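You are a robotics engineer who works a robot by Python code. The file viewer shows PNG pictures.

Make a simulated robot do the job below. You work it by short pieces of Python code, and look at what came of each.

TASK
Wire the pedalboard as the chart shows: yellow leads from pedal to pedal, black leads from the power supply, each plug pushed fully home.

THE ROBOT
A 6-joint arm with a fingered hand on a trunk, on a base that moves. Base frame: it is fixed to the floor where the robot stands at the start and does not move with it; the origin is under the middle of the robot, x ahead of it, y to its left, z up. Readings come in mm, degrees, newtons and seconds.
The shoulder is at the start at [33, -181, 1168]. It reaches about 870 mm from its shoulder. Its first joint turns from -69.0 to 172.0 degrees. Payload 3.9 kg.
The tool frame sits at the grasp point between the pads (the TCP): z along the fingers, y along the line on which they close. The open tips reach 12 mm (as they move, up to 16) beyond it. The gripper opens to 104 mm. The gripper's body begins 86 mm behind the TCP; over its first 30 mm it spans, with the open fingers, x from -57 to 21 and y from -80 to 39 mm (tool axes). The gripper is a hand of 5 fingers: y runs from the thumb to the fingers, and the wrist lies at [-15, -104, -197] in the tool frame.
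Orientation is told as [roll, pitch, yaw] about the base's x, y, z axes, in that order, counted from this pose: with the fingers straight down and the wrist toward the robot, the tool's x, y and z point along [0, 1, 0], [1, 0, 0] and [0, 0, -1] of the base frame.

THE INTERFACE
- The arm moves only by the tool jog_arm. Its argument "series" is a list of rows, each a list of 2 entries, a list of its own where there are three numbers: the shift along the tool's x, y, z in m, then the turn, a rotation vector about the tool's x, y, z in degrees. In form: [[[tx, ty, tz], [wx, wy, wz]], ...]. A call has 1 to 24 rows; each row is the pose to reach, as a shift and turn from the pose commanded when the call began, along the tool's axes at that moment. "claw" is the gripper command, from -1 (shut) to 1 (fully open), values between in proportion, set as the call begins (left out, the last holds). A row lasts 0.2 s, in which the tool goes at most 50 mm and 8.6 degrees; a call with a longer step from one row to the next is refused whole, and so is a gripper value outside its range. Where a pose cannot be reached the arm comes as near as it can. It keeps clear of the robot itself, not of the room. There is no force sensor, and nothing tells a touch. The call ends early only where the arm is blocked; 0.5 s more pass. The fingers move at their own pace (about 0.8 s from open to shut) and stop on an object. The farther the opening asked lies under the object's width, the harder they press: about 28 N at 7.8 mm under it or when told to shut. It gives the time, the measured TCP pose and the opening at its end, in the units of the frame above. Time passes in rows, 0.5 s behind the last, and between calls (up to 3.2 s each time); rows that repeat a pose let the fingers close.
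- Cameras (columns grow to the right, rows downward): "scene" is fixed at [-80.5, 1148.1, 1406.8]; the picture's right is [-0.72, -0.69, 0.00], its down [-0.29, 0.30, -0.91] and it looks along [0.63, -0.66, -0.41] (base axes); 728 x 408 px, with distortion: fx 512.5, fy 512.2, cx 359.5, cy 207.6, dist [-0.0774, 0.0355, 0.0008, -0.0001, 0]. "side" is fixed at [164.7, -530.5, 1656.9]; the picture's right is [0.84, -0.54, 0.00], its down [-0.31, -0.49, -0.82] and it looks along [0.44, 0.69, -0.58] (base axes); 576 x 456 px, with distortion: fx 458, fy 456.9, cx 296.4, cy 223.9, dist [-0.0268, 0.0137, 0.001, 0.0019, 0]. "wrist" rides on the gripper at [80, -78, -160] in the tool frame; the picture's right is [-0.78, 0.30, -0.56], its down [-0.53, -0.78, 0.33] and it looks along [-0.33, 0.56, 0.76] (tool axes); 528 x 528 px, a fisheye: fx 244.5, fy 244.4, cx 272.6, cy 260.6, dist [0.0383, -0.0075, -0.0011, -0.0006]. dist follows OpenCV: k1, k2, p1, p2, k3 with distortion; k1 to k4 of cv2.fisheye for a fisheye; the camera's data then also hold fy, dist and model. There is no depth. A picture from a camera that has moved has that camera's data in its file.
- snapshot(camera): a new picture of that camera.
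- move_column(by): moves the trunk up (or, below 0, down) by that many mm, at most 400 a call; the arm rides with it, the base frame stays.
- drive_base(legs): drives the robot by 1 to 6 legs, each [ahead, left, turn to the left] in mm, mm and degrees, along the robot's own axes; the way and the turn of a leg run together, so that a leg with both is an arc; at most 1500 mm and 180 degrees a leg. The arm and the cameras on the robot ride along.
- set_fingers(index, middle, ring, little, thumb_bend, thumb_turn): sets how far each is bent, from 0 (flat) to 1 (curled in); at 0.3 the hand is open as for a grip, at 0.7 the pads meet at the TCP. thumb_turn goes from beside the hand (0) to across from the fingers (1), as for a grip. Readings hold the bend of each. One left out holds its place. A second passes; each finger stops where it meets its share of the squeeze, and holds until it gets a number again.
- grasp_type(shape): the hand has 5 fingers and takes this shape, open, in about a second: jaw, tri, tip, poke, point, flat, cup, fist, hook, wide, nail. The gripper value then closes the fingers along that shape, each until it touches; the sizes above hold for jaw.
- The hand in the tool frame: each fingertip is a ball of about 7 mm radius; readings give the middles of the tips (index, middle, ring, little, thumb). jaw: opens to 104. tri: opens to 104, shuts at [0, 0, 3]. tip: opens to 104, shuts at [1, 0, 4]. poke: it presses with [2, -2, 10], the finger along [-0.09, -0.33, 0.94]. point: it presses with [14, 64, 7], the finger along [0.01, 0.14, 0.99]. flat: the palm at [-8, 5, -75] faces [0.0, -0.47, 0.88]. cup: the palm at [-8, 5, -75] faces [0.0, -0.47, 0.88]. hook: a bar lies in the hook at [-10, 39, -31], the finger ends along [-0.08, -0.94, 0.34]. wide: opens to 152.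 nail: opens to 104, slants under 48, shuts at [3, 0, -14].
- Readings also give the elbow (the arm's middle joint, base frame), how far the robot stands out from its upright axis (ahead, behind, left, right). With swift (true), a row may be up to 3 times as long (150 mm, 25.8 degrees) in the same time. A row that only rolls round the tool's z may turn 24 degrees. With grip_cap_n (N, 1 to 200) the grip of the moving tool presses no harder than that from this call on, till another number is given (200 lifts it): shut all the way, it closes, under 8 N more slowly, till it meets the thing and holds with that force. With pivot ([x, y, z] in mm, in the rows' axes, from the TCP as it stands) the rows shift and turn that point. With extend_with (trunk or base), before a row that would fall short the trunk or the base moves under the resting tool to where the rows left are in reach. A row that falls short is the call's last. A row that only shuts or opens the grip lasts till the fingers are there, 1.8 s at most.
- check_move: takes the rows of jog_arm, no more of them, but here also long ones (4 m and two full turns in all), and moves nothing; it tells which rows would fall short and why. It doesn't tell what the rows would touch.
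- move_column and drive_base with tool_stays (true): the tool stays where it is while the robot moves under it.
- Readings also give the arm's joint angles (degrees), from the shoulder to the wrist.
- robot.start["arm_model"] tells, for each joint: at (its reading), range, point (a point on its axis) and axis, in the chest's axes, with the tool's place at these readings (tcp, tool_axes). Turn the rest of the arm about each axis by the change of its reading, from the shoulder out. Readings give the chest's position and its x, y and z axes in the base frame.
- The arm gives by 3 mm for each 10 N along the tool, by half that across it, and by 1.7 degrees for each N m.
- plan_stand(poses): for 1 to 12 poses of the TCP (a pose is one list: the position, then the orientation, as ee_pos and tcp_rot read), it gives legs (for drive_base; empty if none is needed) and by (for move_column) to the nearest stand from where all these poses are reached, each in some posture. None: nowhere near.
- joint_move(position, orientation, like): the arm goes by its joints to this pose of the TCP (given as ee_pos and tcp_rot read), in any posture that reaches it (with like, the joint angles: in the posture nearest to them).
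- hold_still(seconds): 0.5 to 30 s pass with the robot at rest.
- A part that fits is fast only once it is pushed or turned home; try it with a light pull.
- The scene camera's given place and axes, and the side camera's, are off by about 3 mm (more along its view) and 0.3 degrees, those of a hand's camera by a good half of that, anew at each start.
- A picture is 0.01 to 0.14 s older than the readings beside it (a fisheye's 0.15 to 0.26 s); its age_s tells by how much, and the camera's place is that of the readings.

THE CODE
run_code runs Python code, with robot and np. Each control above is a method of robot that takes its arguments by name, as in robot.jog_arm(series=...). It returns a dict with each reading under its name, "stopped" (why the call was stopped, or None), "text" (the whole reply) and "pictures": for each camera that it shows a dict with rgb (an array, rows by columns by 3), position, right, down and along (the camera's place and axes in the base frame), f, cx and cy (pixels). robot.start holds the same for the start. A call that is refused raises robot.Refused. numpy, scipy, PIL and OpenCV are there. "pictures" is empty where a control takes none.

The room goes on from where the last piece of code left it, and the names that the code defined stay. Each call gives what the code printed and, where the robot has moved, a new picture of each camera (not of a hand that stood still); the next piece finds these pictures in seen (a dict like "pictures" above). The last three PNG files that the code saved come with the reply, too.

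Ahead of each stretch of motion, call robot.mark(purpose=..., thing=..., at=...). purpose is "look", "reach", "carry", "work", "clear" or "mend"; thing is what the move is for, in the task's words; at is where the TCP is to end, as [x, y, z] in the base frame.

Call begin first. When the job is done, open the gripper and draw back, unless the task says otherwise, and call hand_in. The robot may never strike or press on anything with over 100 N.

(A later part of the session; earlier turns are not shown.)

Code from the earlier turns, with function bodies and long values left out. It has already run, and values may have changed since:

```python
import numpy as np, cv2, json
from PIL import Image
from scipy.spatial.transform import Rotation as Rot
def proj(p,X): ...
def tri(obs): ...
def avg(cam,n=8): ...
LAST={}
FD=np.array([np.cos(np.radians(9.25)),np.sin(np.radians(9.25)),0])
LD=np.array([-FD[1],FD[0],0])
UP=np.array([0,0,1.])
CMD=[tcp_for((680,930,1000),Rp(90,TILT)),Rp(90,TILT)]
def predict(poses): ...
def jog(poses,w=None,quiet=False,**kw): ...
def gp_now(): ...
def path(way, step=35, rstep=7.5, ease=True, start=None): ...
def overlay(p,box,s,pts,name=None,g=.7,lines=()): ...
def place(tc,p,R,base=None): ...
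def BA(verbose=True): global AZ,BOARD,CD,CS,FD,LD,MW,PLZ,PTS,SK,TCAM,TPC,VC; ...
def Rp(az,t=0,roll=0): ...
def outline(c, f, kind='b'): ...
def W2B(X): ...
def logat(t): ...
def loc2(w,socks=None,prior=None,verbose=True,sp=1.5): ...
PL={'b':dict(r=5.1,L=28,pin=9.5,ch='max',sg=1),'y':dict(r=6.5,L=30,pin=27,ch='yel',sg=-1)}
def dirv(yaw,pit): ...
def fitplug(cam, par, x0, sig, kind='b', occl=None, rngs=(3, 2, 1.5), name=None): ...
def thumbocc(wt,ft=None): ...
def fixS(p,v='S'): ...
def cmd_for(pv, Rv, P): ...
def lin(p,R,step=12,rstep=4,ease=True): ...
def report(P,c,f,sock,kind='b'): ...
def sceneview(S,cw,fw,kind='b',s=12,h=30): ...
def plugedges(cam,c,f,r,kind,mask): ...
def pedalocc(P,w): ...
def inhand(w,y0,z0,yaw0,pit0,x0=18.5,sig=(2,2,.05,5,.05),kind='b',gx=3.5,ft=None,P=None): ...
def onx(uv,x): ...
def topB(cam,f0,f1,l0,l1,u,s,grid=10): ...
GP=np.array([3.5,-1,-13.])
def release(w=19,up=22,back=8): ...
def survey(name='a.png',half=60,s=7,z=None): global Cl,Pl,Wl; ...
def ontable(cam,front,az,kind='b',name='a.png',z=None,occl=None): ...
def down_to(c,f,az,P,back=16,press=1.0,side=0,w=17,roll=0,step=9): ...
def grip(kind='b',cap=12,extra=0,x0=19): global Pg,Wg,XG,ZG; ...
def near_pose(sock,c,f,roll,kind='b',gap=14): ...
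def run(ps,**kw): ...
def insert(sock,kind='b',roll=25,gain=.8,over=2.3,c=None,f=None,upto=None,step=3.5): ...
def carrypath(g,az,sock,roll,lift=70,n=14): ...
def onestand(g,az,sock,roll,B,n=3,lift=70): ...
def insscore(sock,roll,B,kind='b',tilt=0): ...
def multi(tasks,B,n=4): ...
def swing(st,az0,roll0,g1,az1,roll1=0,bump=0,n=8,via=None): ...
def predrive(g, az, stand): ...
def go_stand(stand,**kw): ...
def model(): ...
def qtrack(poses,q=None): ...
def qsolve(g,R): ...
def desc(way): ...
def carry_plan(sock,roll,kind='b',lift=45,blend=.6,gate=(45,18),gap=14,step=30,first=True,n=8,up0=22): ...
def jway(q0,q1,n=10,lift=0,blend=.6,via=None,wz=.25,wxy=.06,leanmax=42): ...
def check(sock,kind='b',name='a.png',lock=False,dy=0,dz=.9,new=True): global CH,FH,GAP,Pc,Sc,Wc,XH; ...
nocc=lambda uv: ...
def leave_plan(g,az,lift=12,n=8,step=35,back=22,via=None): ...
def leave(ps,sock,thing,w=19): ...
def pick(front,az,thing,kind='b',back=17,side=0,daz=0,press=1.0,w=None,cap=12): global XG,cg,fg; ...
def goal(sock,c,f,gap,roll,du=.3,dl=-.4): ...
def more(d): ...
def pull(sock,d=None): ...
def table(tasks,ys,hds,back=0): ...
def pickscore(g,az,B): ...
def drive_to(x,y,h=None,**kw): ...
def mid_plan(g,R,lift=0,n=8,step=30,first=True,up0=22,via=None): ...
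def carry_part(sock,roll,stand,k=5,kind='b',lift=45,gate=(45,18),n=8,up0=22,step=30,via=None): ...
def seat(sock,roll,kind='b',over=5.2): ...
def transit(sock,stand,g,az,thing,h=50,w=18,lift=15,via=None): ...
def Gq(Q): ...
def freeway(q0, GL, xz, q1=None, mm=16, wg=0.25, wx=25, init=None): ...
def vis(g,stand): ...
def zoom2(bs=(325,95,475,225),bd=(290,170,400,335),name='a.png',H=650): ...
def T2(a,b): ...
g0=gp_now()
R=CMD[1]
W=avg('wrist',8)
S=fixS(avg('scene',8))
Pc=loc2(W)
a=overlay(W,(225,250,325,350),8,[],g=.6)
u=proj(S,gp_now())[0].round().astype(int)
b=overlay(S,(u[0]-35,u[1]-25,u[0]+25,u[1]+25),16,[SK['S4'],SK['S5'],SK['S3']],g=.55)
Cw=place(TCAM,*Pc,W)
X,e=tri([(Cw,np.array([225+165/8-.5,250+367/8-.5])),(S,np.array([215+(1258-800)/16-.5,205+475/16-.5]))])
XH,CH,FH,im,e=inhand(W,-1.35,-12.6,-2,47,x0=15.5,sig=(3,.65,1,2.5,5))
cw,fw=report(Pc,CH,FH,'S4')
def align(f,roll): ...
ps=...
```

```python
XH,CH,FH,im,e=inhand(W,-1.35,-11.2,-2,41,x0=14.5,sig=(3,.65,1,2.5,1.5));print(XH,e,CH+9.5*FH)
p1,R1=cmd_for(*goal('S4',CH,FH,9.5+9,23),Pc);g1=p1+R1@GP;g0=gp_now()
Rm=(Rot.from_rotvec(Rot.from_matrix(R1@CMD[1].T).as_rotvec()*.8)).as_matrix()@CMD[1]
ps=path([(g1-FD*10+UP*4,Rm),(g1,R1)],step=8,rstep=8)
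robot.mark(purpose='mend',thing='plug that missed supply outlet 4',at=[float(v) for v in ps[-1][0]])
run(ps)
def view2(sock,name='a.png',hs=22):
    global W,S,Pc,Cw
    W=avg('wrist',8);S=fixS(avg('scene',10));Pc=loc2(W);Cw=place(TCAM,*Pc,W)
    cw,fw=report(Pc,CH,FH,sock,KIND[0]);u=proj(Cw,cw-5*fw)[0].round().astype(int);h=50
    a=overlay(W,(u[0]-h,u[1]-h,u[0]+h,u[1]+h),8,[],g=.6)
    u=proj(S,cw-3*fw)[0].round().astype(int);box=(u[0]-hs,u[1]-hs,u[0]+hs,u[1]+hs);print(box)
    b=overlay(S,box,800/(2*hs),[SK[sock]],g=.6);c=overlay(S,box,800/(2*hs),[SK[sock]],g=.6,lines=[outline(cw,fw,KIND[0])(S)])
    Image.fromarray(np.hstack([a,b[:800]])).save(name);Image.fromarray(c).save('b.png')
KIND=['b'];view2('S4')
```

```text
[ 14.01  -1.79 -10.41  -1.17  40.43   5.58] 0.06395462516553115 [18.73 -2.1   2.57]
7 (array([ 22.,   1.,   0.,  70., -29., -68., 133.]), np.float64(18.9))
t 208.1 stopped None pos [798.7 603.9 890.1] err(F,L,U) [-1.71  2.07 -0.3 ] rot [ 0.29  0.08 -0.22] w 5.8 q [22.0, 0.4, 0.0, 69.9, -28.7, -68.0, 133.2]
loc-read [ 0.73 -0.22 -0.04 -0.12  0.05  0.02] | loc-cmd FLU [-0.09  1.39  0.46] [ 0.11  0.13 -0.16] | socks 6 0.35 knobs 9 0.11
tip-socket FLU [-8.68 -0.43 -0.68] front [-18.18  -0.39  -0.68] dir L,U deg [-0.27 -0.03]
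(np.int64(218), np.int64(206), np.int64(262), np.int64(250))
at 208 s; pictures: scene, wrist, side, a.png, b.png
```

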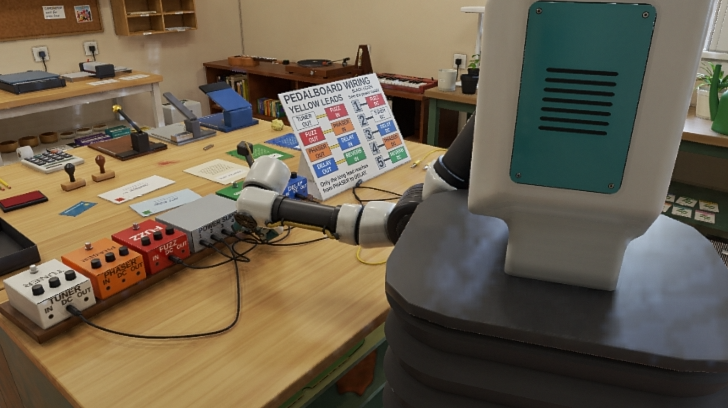

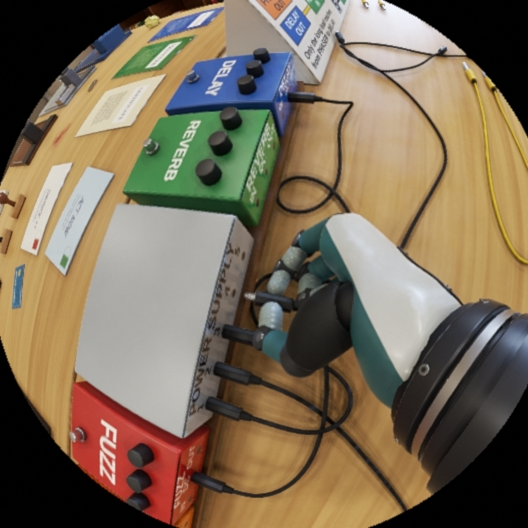

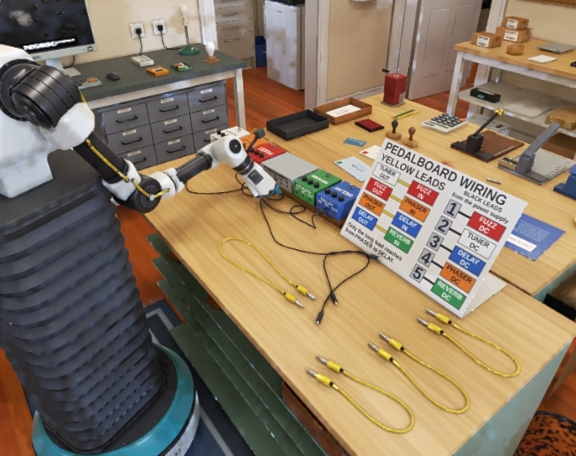

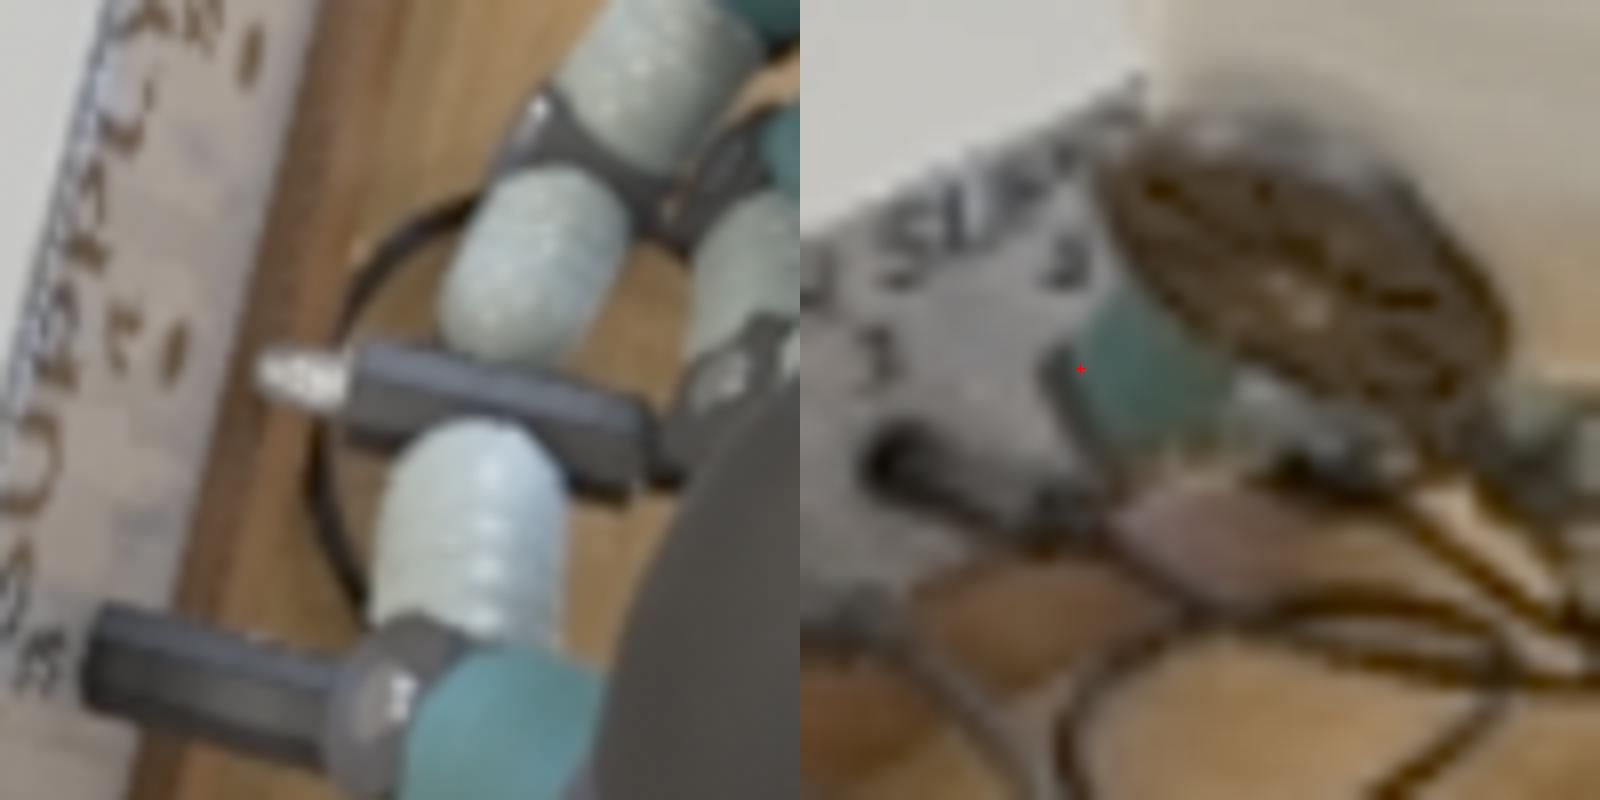

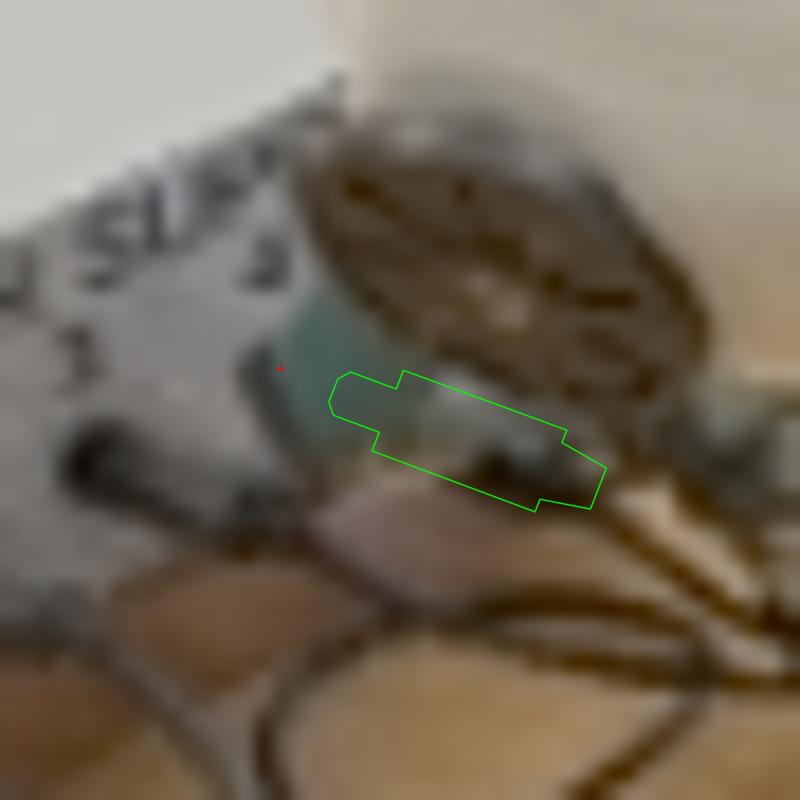

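```python
XH,CH,FH,im,e=inhand(W,XH[1],XH[2],XH[3],XH[4],x0=XH[0],sig=(1,.6,.2,1.5,.3));print(XH,e,CH+9.5*FH)
insert('S4',roll=23,gain=.9,upto=6.0,step=2.5);view2('S4')
```

```text
[ 13.9   -1.21 -10.41   0.01  40.39   5.71] 0.36965256979021743 [18.66 -1.2   2.48]
5 (array([ 24.,   1.,   0.,  67., -28., -66., 132.]), np.float64(23.9))
t 209.5 stopped None pos [809.2 604.6 891.5] err(F,L,U) [-3.54  0.59  0.  ] rot [-0.23  0.22 -0.16] w 5.8 q [23.9, 0.9, 0.0, 67.1, -28.4, -66.6, 132.5]
loc-read [ 0.6   0.58 -0.69 -0.06 -0.    0.  ] | loc-cmd FLU [-1.93  0.97 -0.19] [-0.15  0.27 -0.14] | socks 4 0.35 knobs 9 0.1
tip-socket FLU [ 1.69 -0.86 -0.52] front [-7.81 -0.84 -0.49] dir L,U deg [-0.09 -0.21]
(np.int64(215), np.int64(205), np.int64(259), np.int64(249))
at 210 s; pictures: scene, wrist, side, a.png, b.png
```

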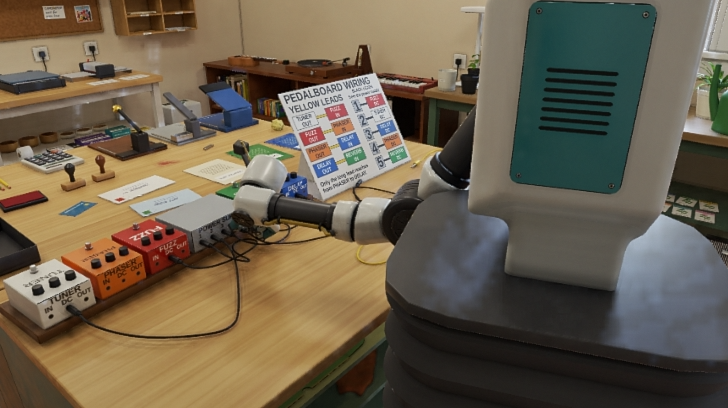

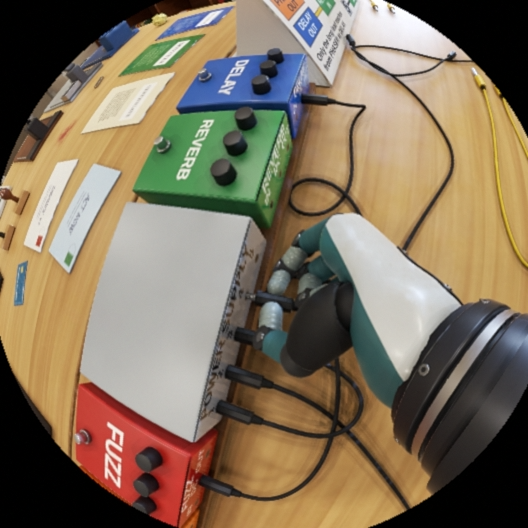

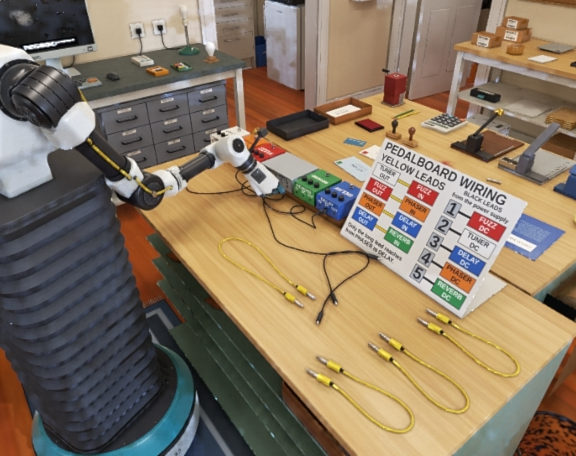

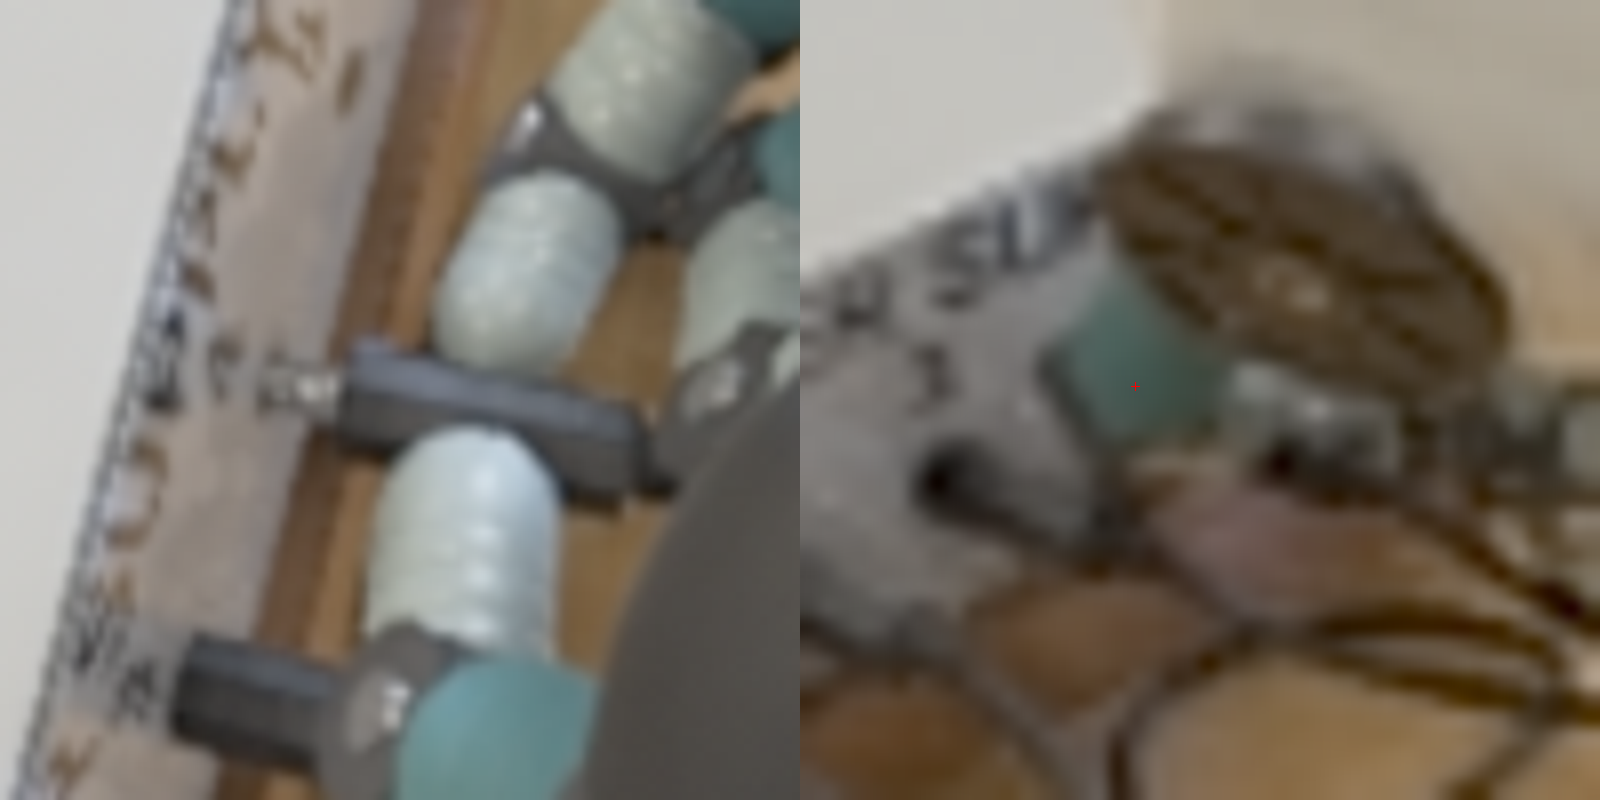

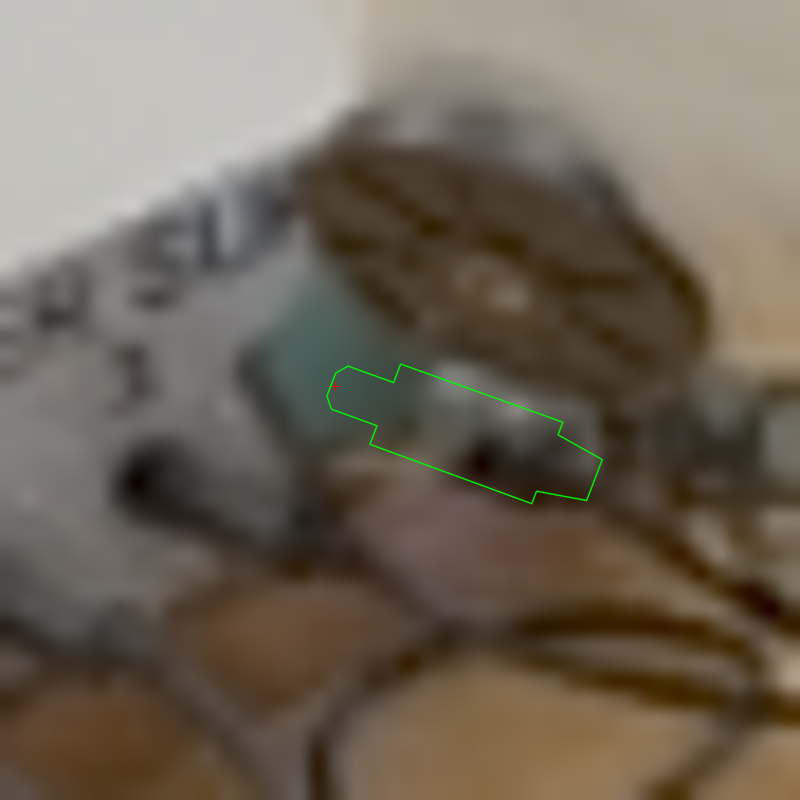

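```python
W2=avg('wrist',16);Cw=place(TCAM,*Pc,W2);u=proj(Cw,SK['S4'])[0].round().astype(int);th=np.linspace(0,2*np.pi,30)[:,None]
ring=lambda s,r:SK[s]+r*(np.cos(th)*LD+np.sin(th)*UP)
box=(u[0]-12,u[1]-18,u[0]+24,u[1]+18);cw,fw=report(Pc,CH,FH,'S4')
a=overlay(W2,box,22,[],g=.9);b=overlay(W2,box,22,[],g=.9,lines=[ring('S4',3.2),outline(cw,fw)(Cw)])
u=proj(Cw,SK['S5'])[0].round().astype(int);c=overlay(W2,(u[0]-6,u[1]-18,u[0]+6,u[1]+18),22,[],g=.9,lines=[ring('S5',3.2)])
Image.fromarray(np.hstack([a,b,c])).save('a.png')
```

```text
tip-socket FLU [ 1.69 -0.86 -0.52] front [-7.81 -0.84 -0.49] dir L,U deg [-0.09 -0.21]
at 210 s; pictures: a.png
```

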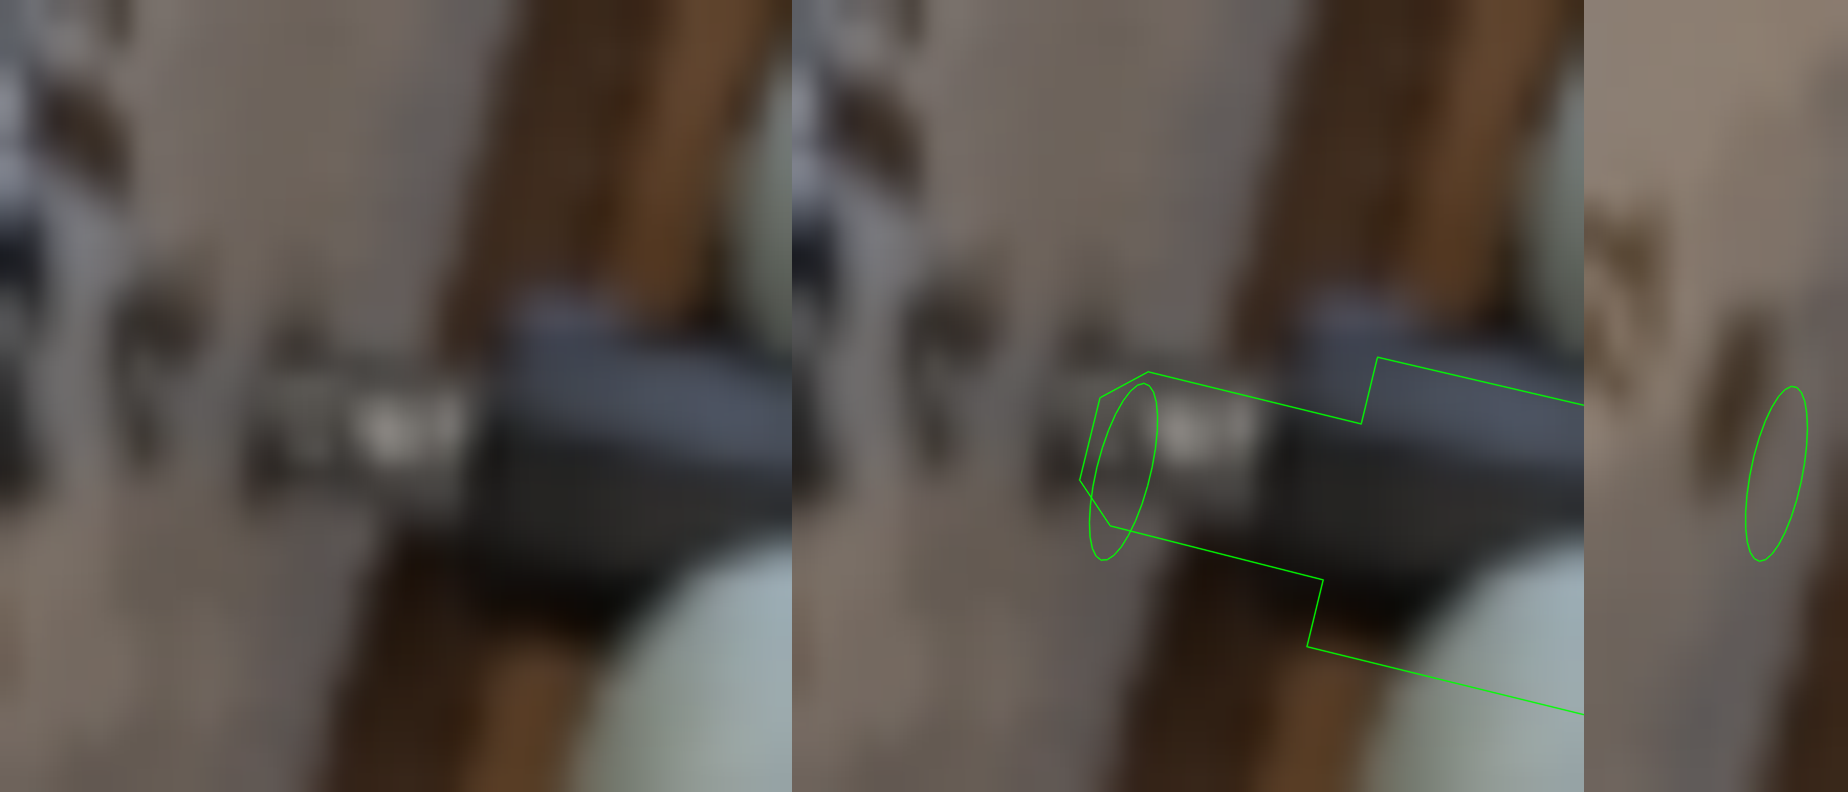

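```python
p0=CMD[0].copy();ps=[(p0+FD*d,CMD[1]) for d in (3,6,9,12,12)]
robot.mark(purpose='work',thing='push plug home in supply outlet 4',at=[float(v) for v in ps[-1][0]])
jog(ps)
def view3(sock,name='a.png',kind='b'):
    global W,Pc,Cw,GAP
    W=avg('wrist',8);Pc=loc2(W);Cw=place(TCAM,*Pc,W)
    x,c,f,im,e=inhand(W,XH[1],XH[2],XH[3],XH[4],x0=XH[0]-.7,sig=(2,.6,.1,1,.1),kind=kind);print(x,round(e,2))
    cw,fw=report(Pc,c,f,sock,kind);GAP=-W2B(cw)[0];u=proj(Cw,cw-8*fw)[0].round().astype(int);h=50
    a=overlay(Cw,(u[0]-h,u[1]-h,u[0]+h,u[1]+h),7.2,[],g=.6);Image.fromarray(np.hstack([a[:len(im)],im[:len(a)]])).save(name)
view3('S4')
```

```text
t 210.6 stopped None pos [820.4 606.7 890.9] err(F,L,U) [-4.14  0.86 -0.6 ] rot [-0.14  0.33 -0.12] w 6.0 q [25.9, 1.2, 0.0, 64.0, -28.2, -65.5, 133.0]
loc-read [-2.34  0.08  0.13 -0.07 -0.09 -0.05] | loc-cmd FLU [-6.29  0.9  -0.07] [-0.12  0.18 -0.19] | socks 2 0.26 knobs 9 0.1
[ 14.27  -0.86 -10.41   1.    40.38   5.64] 0.3
tip-socket FLU [ 9.67 -1.51 -0.61] front [ 0.17 -1.37 -0.54] dir L,U deg [-0.83 -0.41]
at 211 s; pictures: scene, wrist, side, a.png
```

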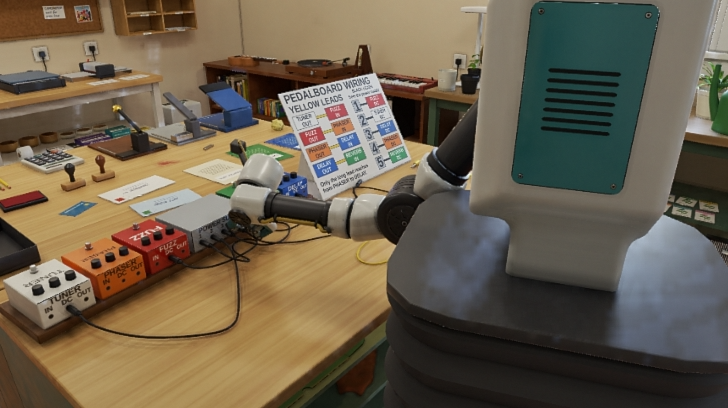

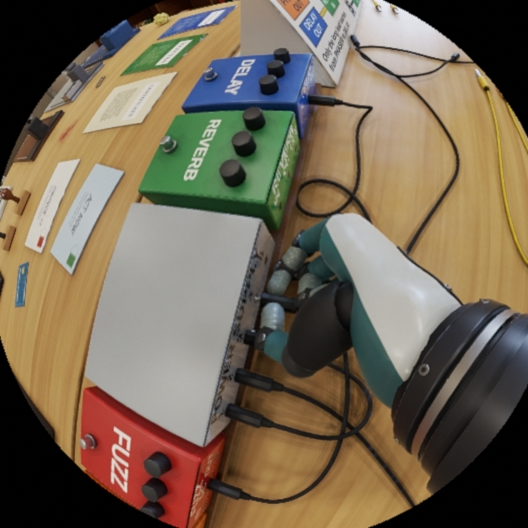

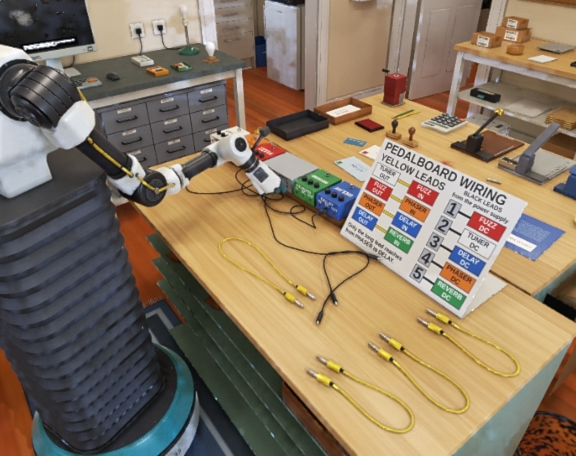

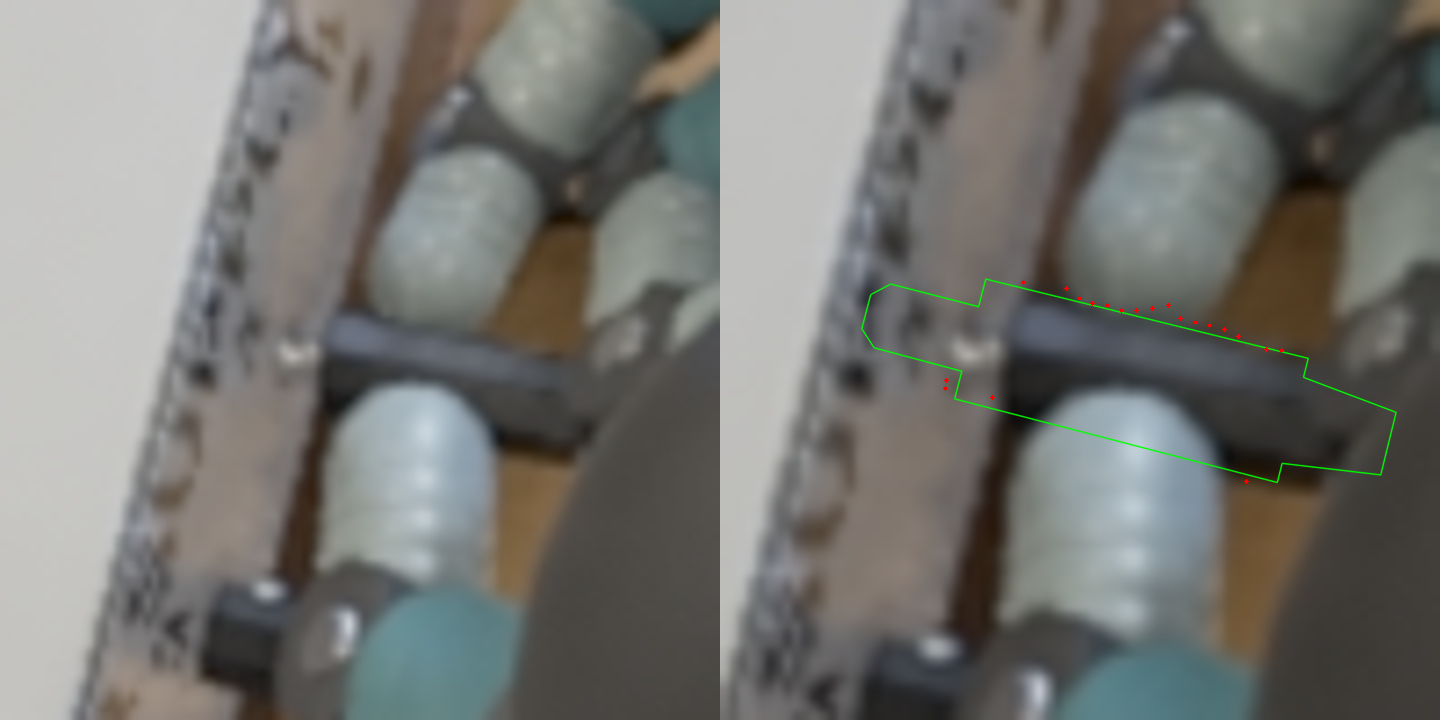

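```python
p0=CMD[0].copy();ps=[(p0-FD*d,CMD[1]) for d in (5,8,12,15)]
robot.mark(purpose='mend',thing='new hold on the half-seated plug in supply outlet 4',at=[float(v) for v in ps[-1][0]])
jog(ps,w=16)
W=avg('wrist',8);Pc=loc2(W);Cw=place(TCAM,*Pc,W);print(LAST['fingertips'])
def insock(sock,gap0,kind='b',name='a.png',sig=(3,.3,.3,2,2)):
    wt=place(TCAM,np.zeros(3),np.eye(3),W);ft=np.array(LAST['fingertips']);u1=proj(wt,ft[4])[0];u2=proj(wt,ft[0])[0]
    oc=lambda uv:(np.hypot(*(uv-u1).T)<14.5)|(np.hypot(*(uv-u2).T)<9)
    def par(x):
        f=FD+np.radians(x[3])*LD+np.radians(x[4])*UP;f=f/np.linalg.norm(f);return SK[sock]+x[1]*LD+x[2]*UP-x[0]*f,f
    x,c,f,im,e=fitplug(Cw,par,[gap0,0,0,0,0],sig,kind,oc);print('gap,dl,du,aL,aU,r',x,round(e,2),'in tool',Pc[1].T@(c-Pc[0]),Pc[1].T@f)
    u=proj(Cw,c-8*f)[0].round().astype(int);h=50
    a=overlay(Cw,(u[0]-h,u[1]-h,u[0]+h,u[1]+h),7.2,[],g=.6);m=min(len(a),len(im));Image.fromarray(np.hstack([a[:m],im[:m]])).save(name);return x,c,f
x,c,f=insock('S4',4)
```

```text
t 211.7 stopped None pos [809.  605.3 892. ] err(F,L,U) [-0.62  1.31  0.5 ] rot [-0.23  0.22 -0.16] w 16.9 q [23.6, 0.9, 0.0, 67.8, -28.4, -66.8, 132.4]
loc-read [ 0.86 -0.01 -0.78 -0.01  0.04 -0.02] | loc-cmd FLU [-0.12  0.84  0.64] [-0.16  0.26 -0.14] | socks 3 0.2 knobs 9 0.09
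[[2.5, 15.8, -13.9], [-9.7, -4.0, -49.6], [-25.2, -7.2, -56.2], [-35.7, -8.6, -59.7], [2.3, -16.1, -14.9]]
gap,dl,du,aL,aU,r [ 4.02  0.67 -0.04  3.64 -0.08  5.29] 0.37 in tool [14.65 -2.35  0.22] [ 0.75 -0.06  0.66]
at 213 s; pictures: scene, wrist, side, a.png
```

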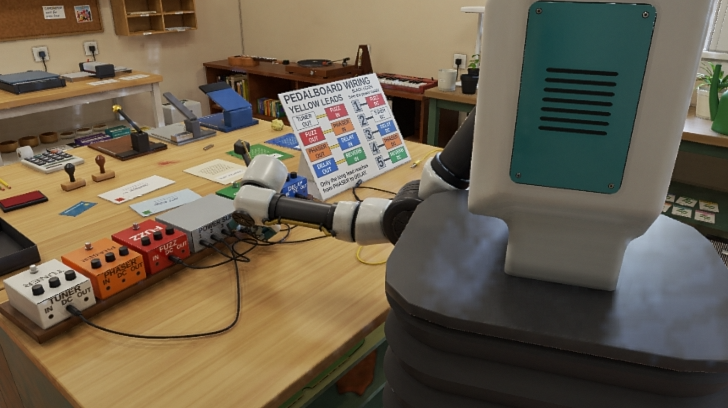

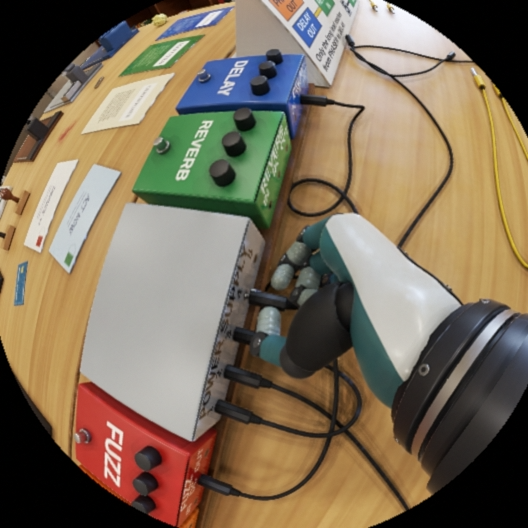

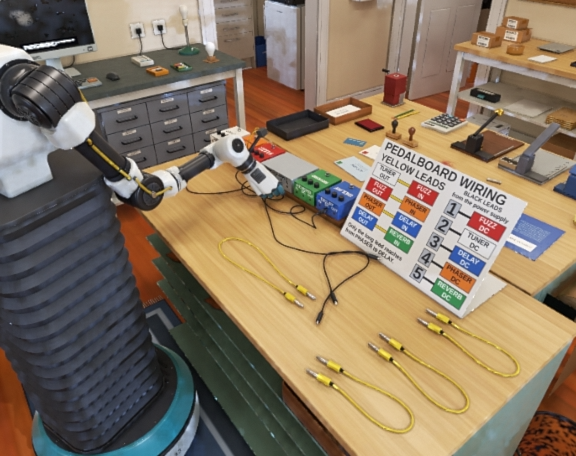

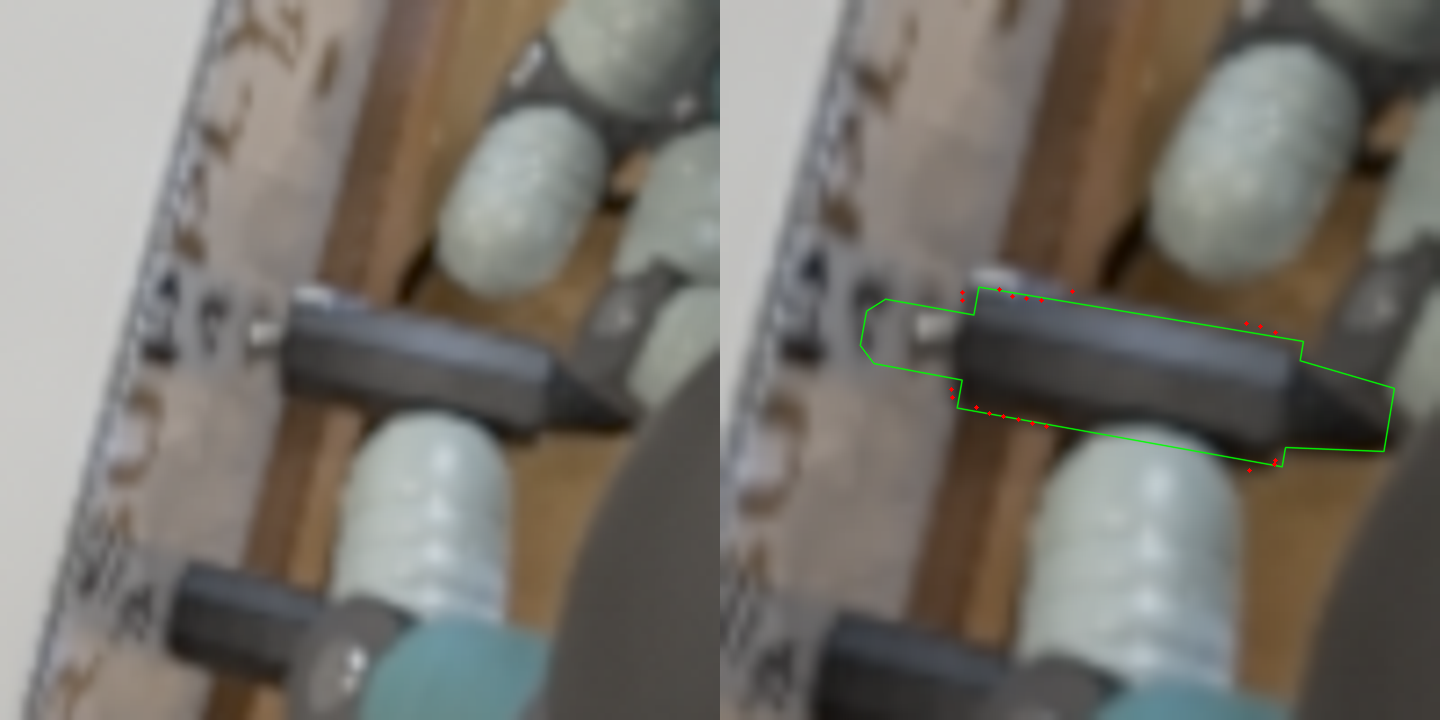

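```python
R=CMD[1];p0=CMD[0]+R@np.array([-.66,0,.75])*1.5
robot.mark(purpose='work',thing='push plug home in supply outlet 4',at=[float(v) for v in p0+FD*10.5])
jog([(p0,R)]*3+[(p0+FD*d,R) for d in (2.5,5,7.5,10.5,10.5)],w=0,grip_cap_n=18)
W=avg('wrist',8);Pc=loc2(W);Cw=place(TCAM,*Pc,W);print(LAST['fingertips']);x,c,f=insock('S4',1)
```

```text
t 214.7 stopped None pos [812.6 607.1 888.6] err(F,L,U) [-7.25  1.92 -1.52] rot [-0.04  0.34 -0.32] w 6.5 q [25.0, 0.9, 0.0, 65.0, -28.4, -65.9, 133.0]
loc-read [ 0.96  0.12  0.85 -0.12 -0.06  0.06] | loc-cmd FLU [-6.44  1.4  -0.36] [-0.15  0.33 -0.25] | socks 4 0.25 knobs 9 0.11
[[2.7, 10.1, -12.6], [-9.2, -1.9, -57.7], [-24.8, -4.4, -65.3], [-36.7, -6.2, -69.1], [0.1, -10.3, -16.2]]
gap,dl,du,aL,aU,r [-0.09  0.05  0.01  0.45 -0.23  5.6 ] 0.3 in tool [16.43 -1.92 -1.97] [ 0.76 -0.01  0.65]
at 215 s; pictures: scene, wrist, side, a.png
```

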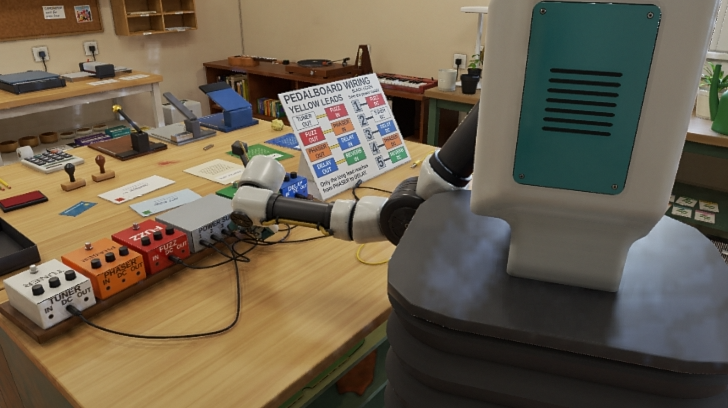

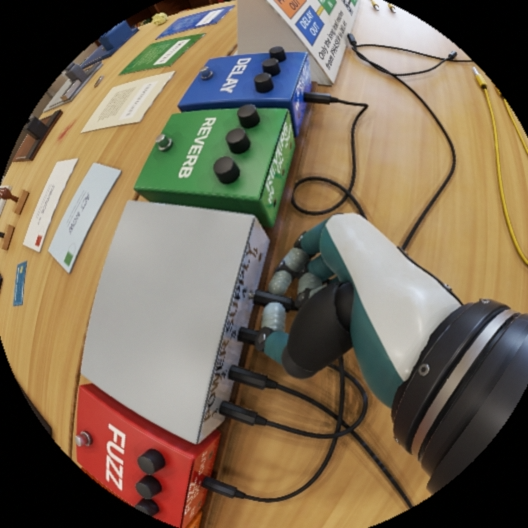

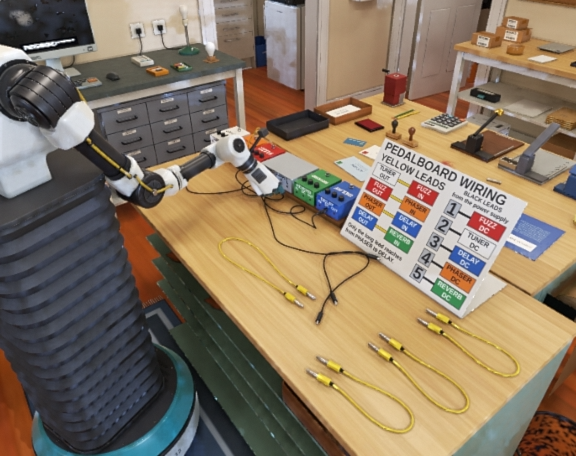

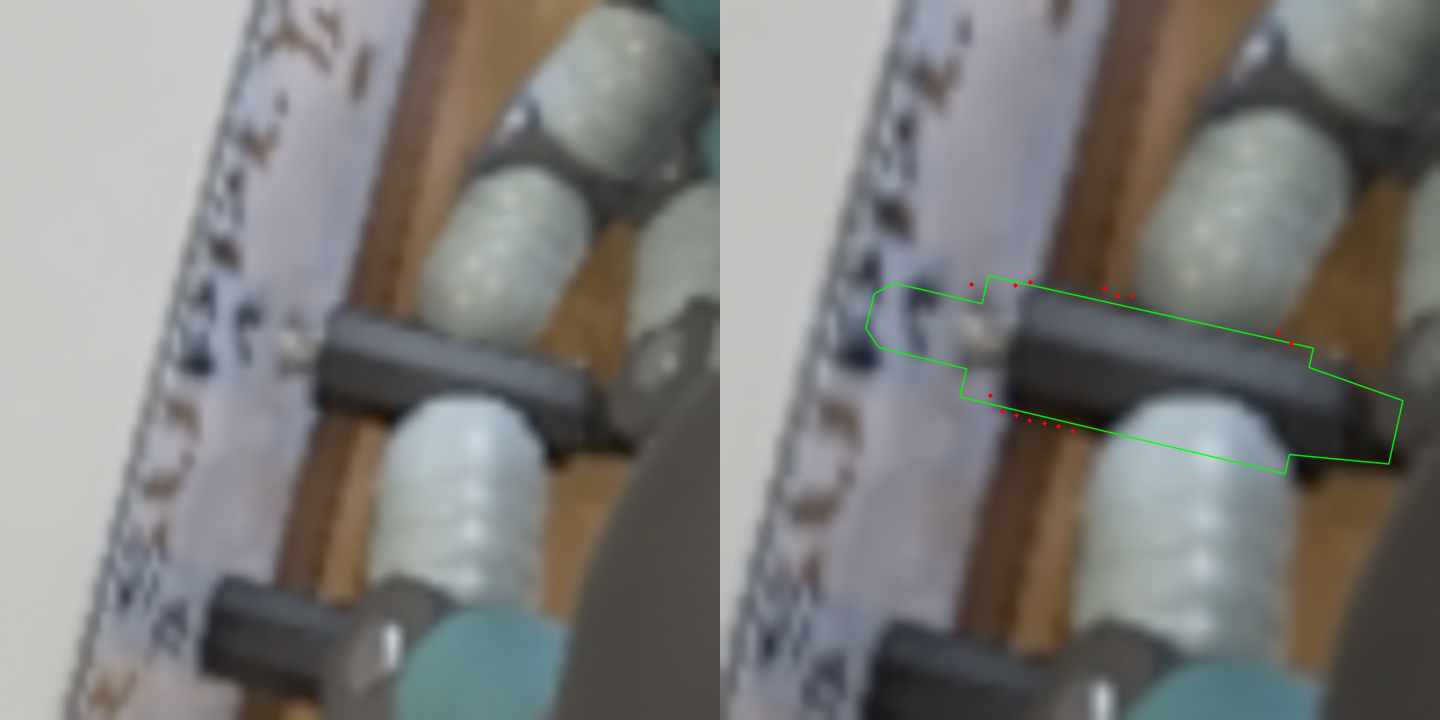

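```python
ft=np.array(LAST['fingertips'])
for t in (ft[0],ft[4],(ft[0]+ft[4])/2): print(W2B(Pc[0]+Pc[1]@t)-W2B(SK['S4']))
print('cam',W2B(Cw['position'])-W2B(SK['S4']))
x,c,f=insock('S4',4.5,sig=(1,.3,.3,2,2))
S=fixS(avg('scene',10));Dv=fixS(avg('side',8),'D');u=proj(S,SK['S4'])[0].round().astype(int)
b=overlay(S,(u[0]-18,u[1]-14,u[0]+32,u[1]+26),18,[SK['S4'],SK['S4']-31*FD,SK['S4']-41*FD,SK['S3']-27*FD],g=.55)
u=proj(Dv,SK['S4'])[0].round().astype(int);d=overlay(Dv,(u[0]-30,u[1]-18,u[0]+15,u[1]+22),18,[SK['S4'],SK['S4']-31*FD],g=.55);Image.fromarray(np.hstack([b,d])).save('b.png')
```

```text
[-17.32 -10.67  -5.31]
[-21.53   7.75   3.59]
[-19.42  -1.46  -0.86]
cam [-53.35   8.59 176.35]
gap,dl,du,aL,aU,r [ 4.01 -0.24 -0.05 -1.13  2.2   5.71] 0.27 in tool [13.24 -1.63 -4.52] [ 0.79 -0.    0.61]
at 215 s; pictures: a.png, b.png
```

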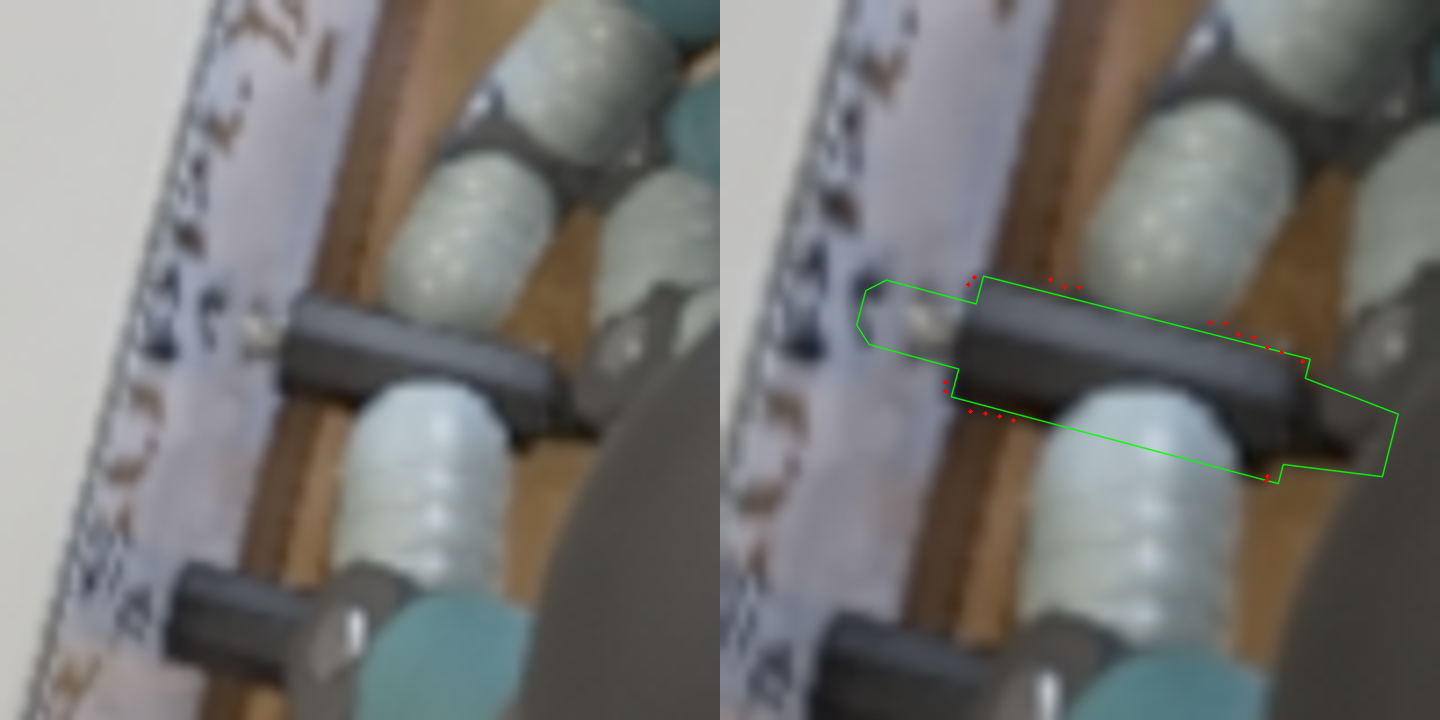

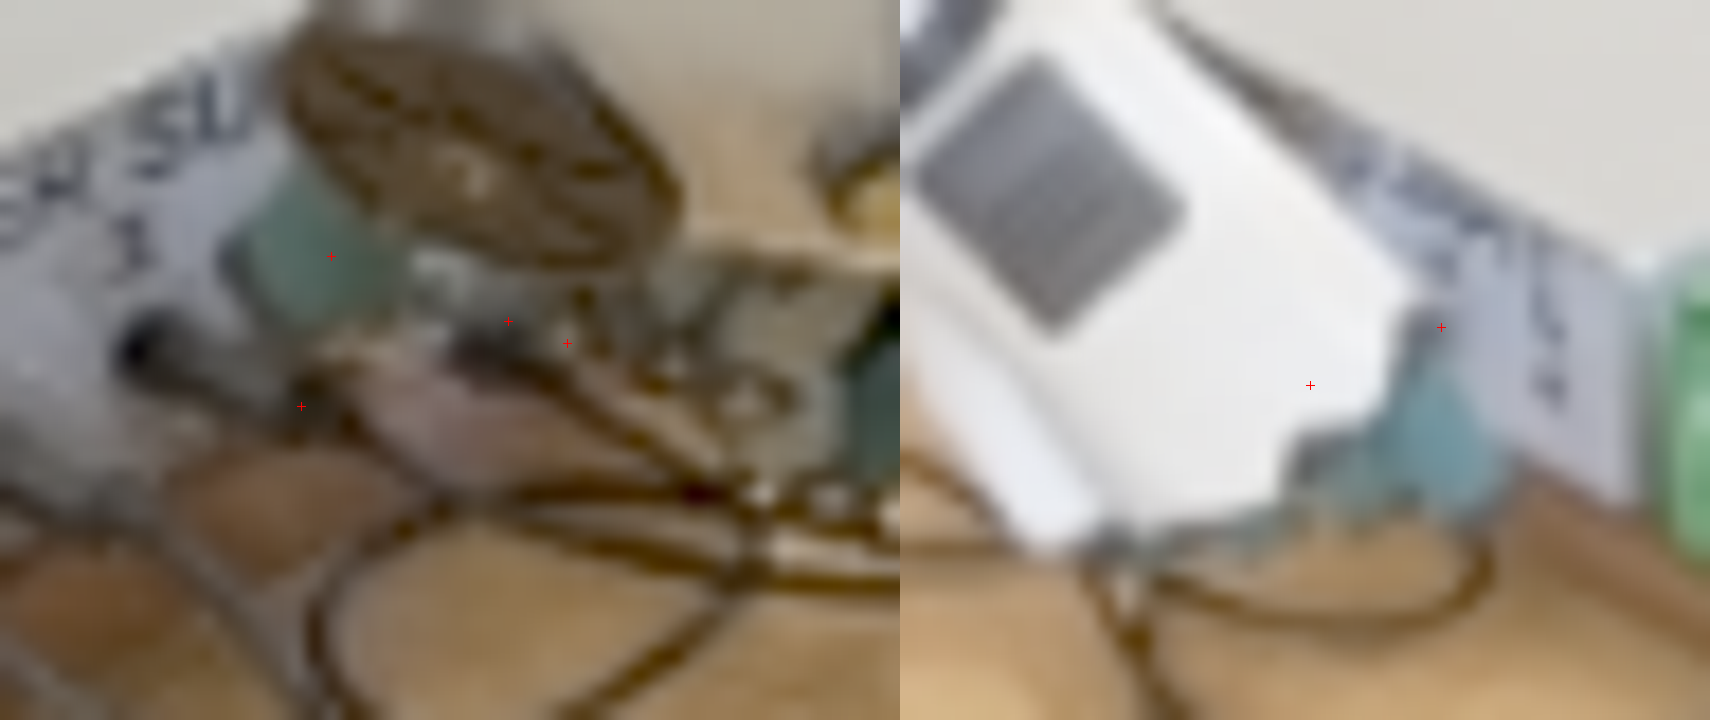

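```python
R=CMD[1];p0=CMD[0].copy();ps=[(p0+FD*a+UP*b+LD*.4,R) for a,b in ((-4,1),(-5,3),(-2.5,3),(0,3),(0,3))]
robot.mark(purpose='work',thing='push plug home in supply outlet 4',at=[float(v) for v in ps[-1][0]]);jog(ps)
def both(sock,gap0,kind='b'):
    global W,Pc,Cw,S
    W=avg('wrist',8);Pc=loc2(W);Cw=place(TCAM,*Pc,W);x,c,f=insock(sock,gap0,kind,sig=(2,.3,.3,2,2));S=fixS(avg('scene',8));u=proj(S,SK[sock])[0].round().astype(int);L=PL[kind]['L']
    overlay(S,(u[0]-18,u[1]-14,u[0]+32,u[1]+26),16,[SK[sock],SK[sock]-(L+x[0])*FD,SK[sock]-(L+10+x[0])*FD],'b.png',g=.55);return x
both('S4',2)
```

```text
t 216.1 stopped None pos [815.4 607.5 890.9] err(F,L,U) [-4.43  1.47 -2.22] rot [-0.04  0.34 -0.22] w 5.7 q [25.1, 1.0, 0.0, 65.4, -28.3, -66.3, 132.7]
loc-read [-0.35  0.12  0.27 -0.12  0.09 -0.02] | loc-cmd FLU [-4.55  0.86 -1.29] [-0.22  0.48 -0.24] | socks 2 0.3 knobs 9 0.12
gap,dl,du,aL,aU,r [ 1.42 -0.13 -0.02 -0.33  0.45  5.72] 0.27 in tool [12.58 -1.06 -2.72] [ 0.77 -0.    0.64]
at 216 s; pictures: scene, wrist, side, a.png, b.png
```

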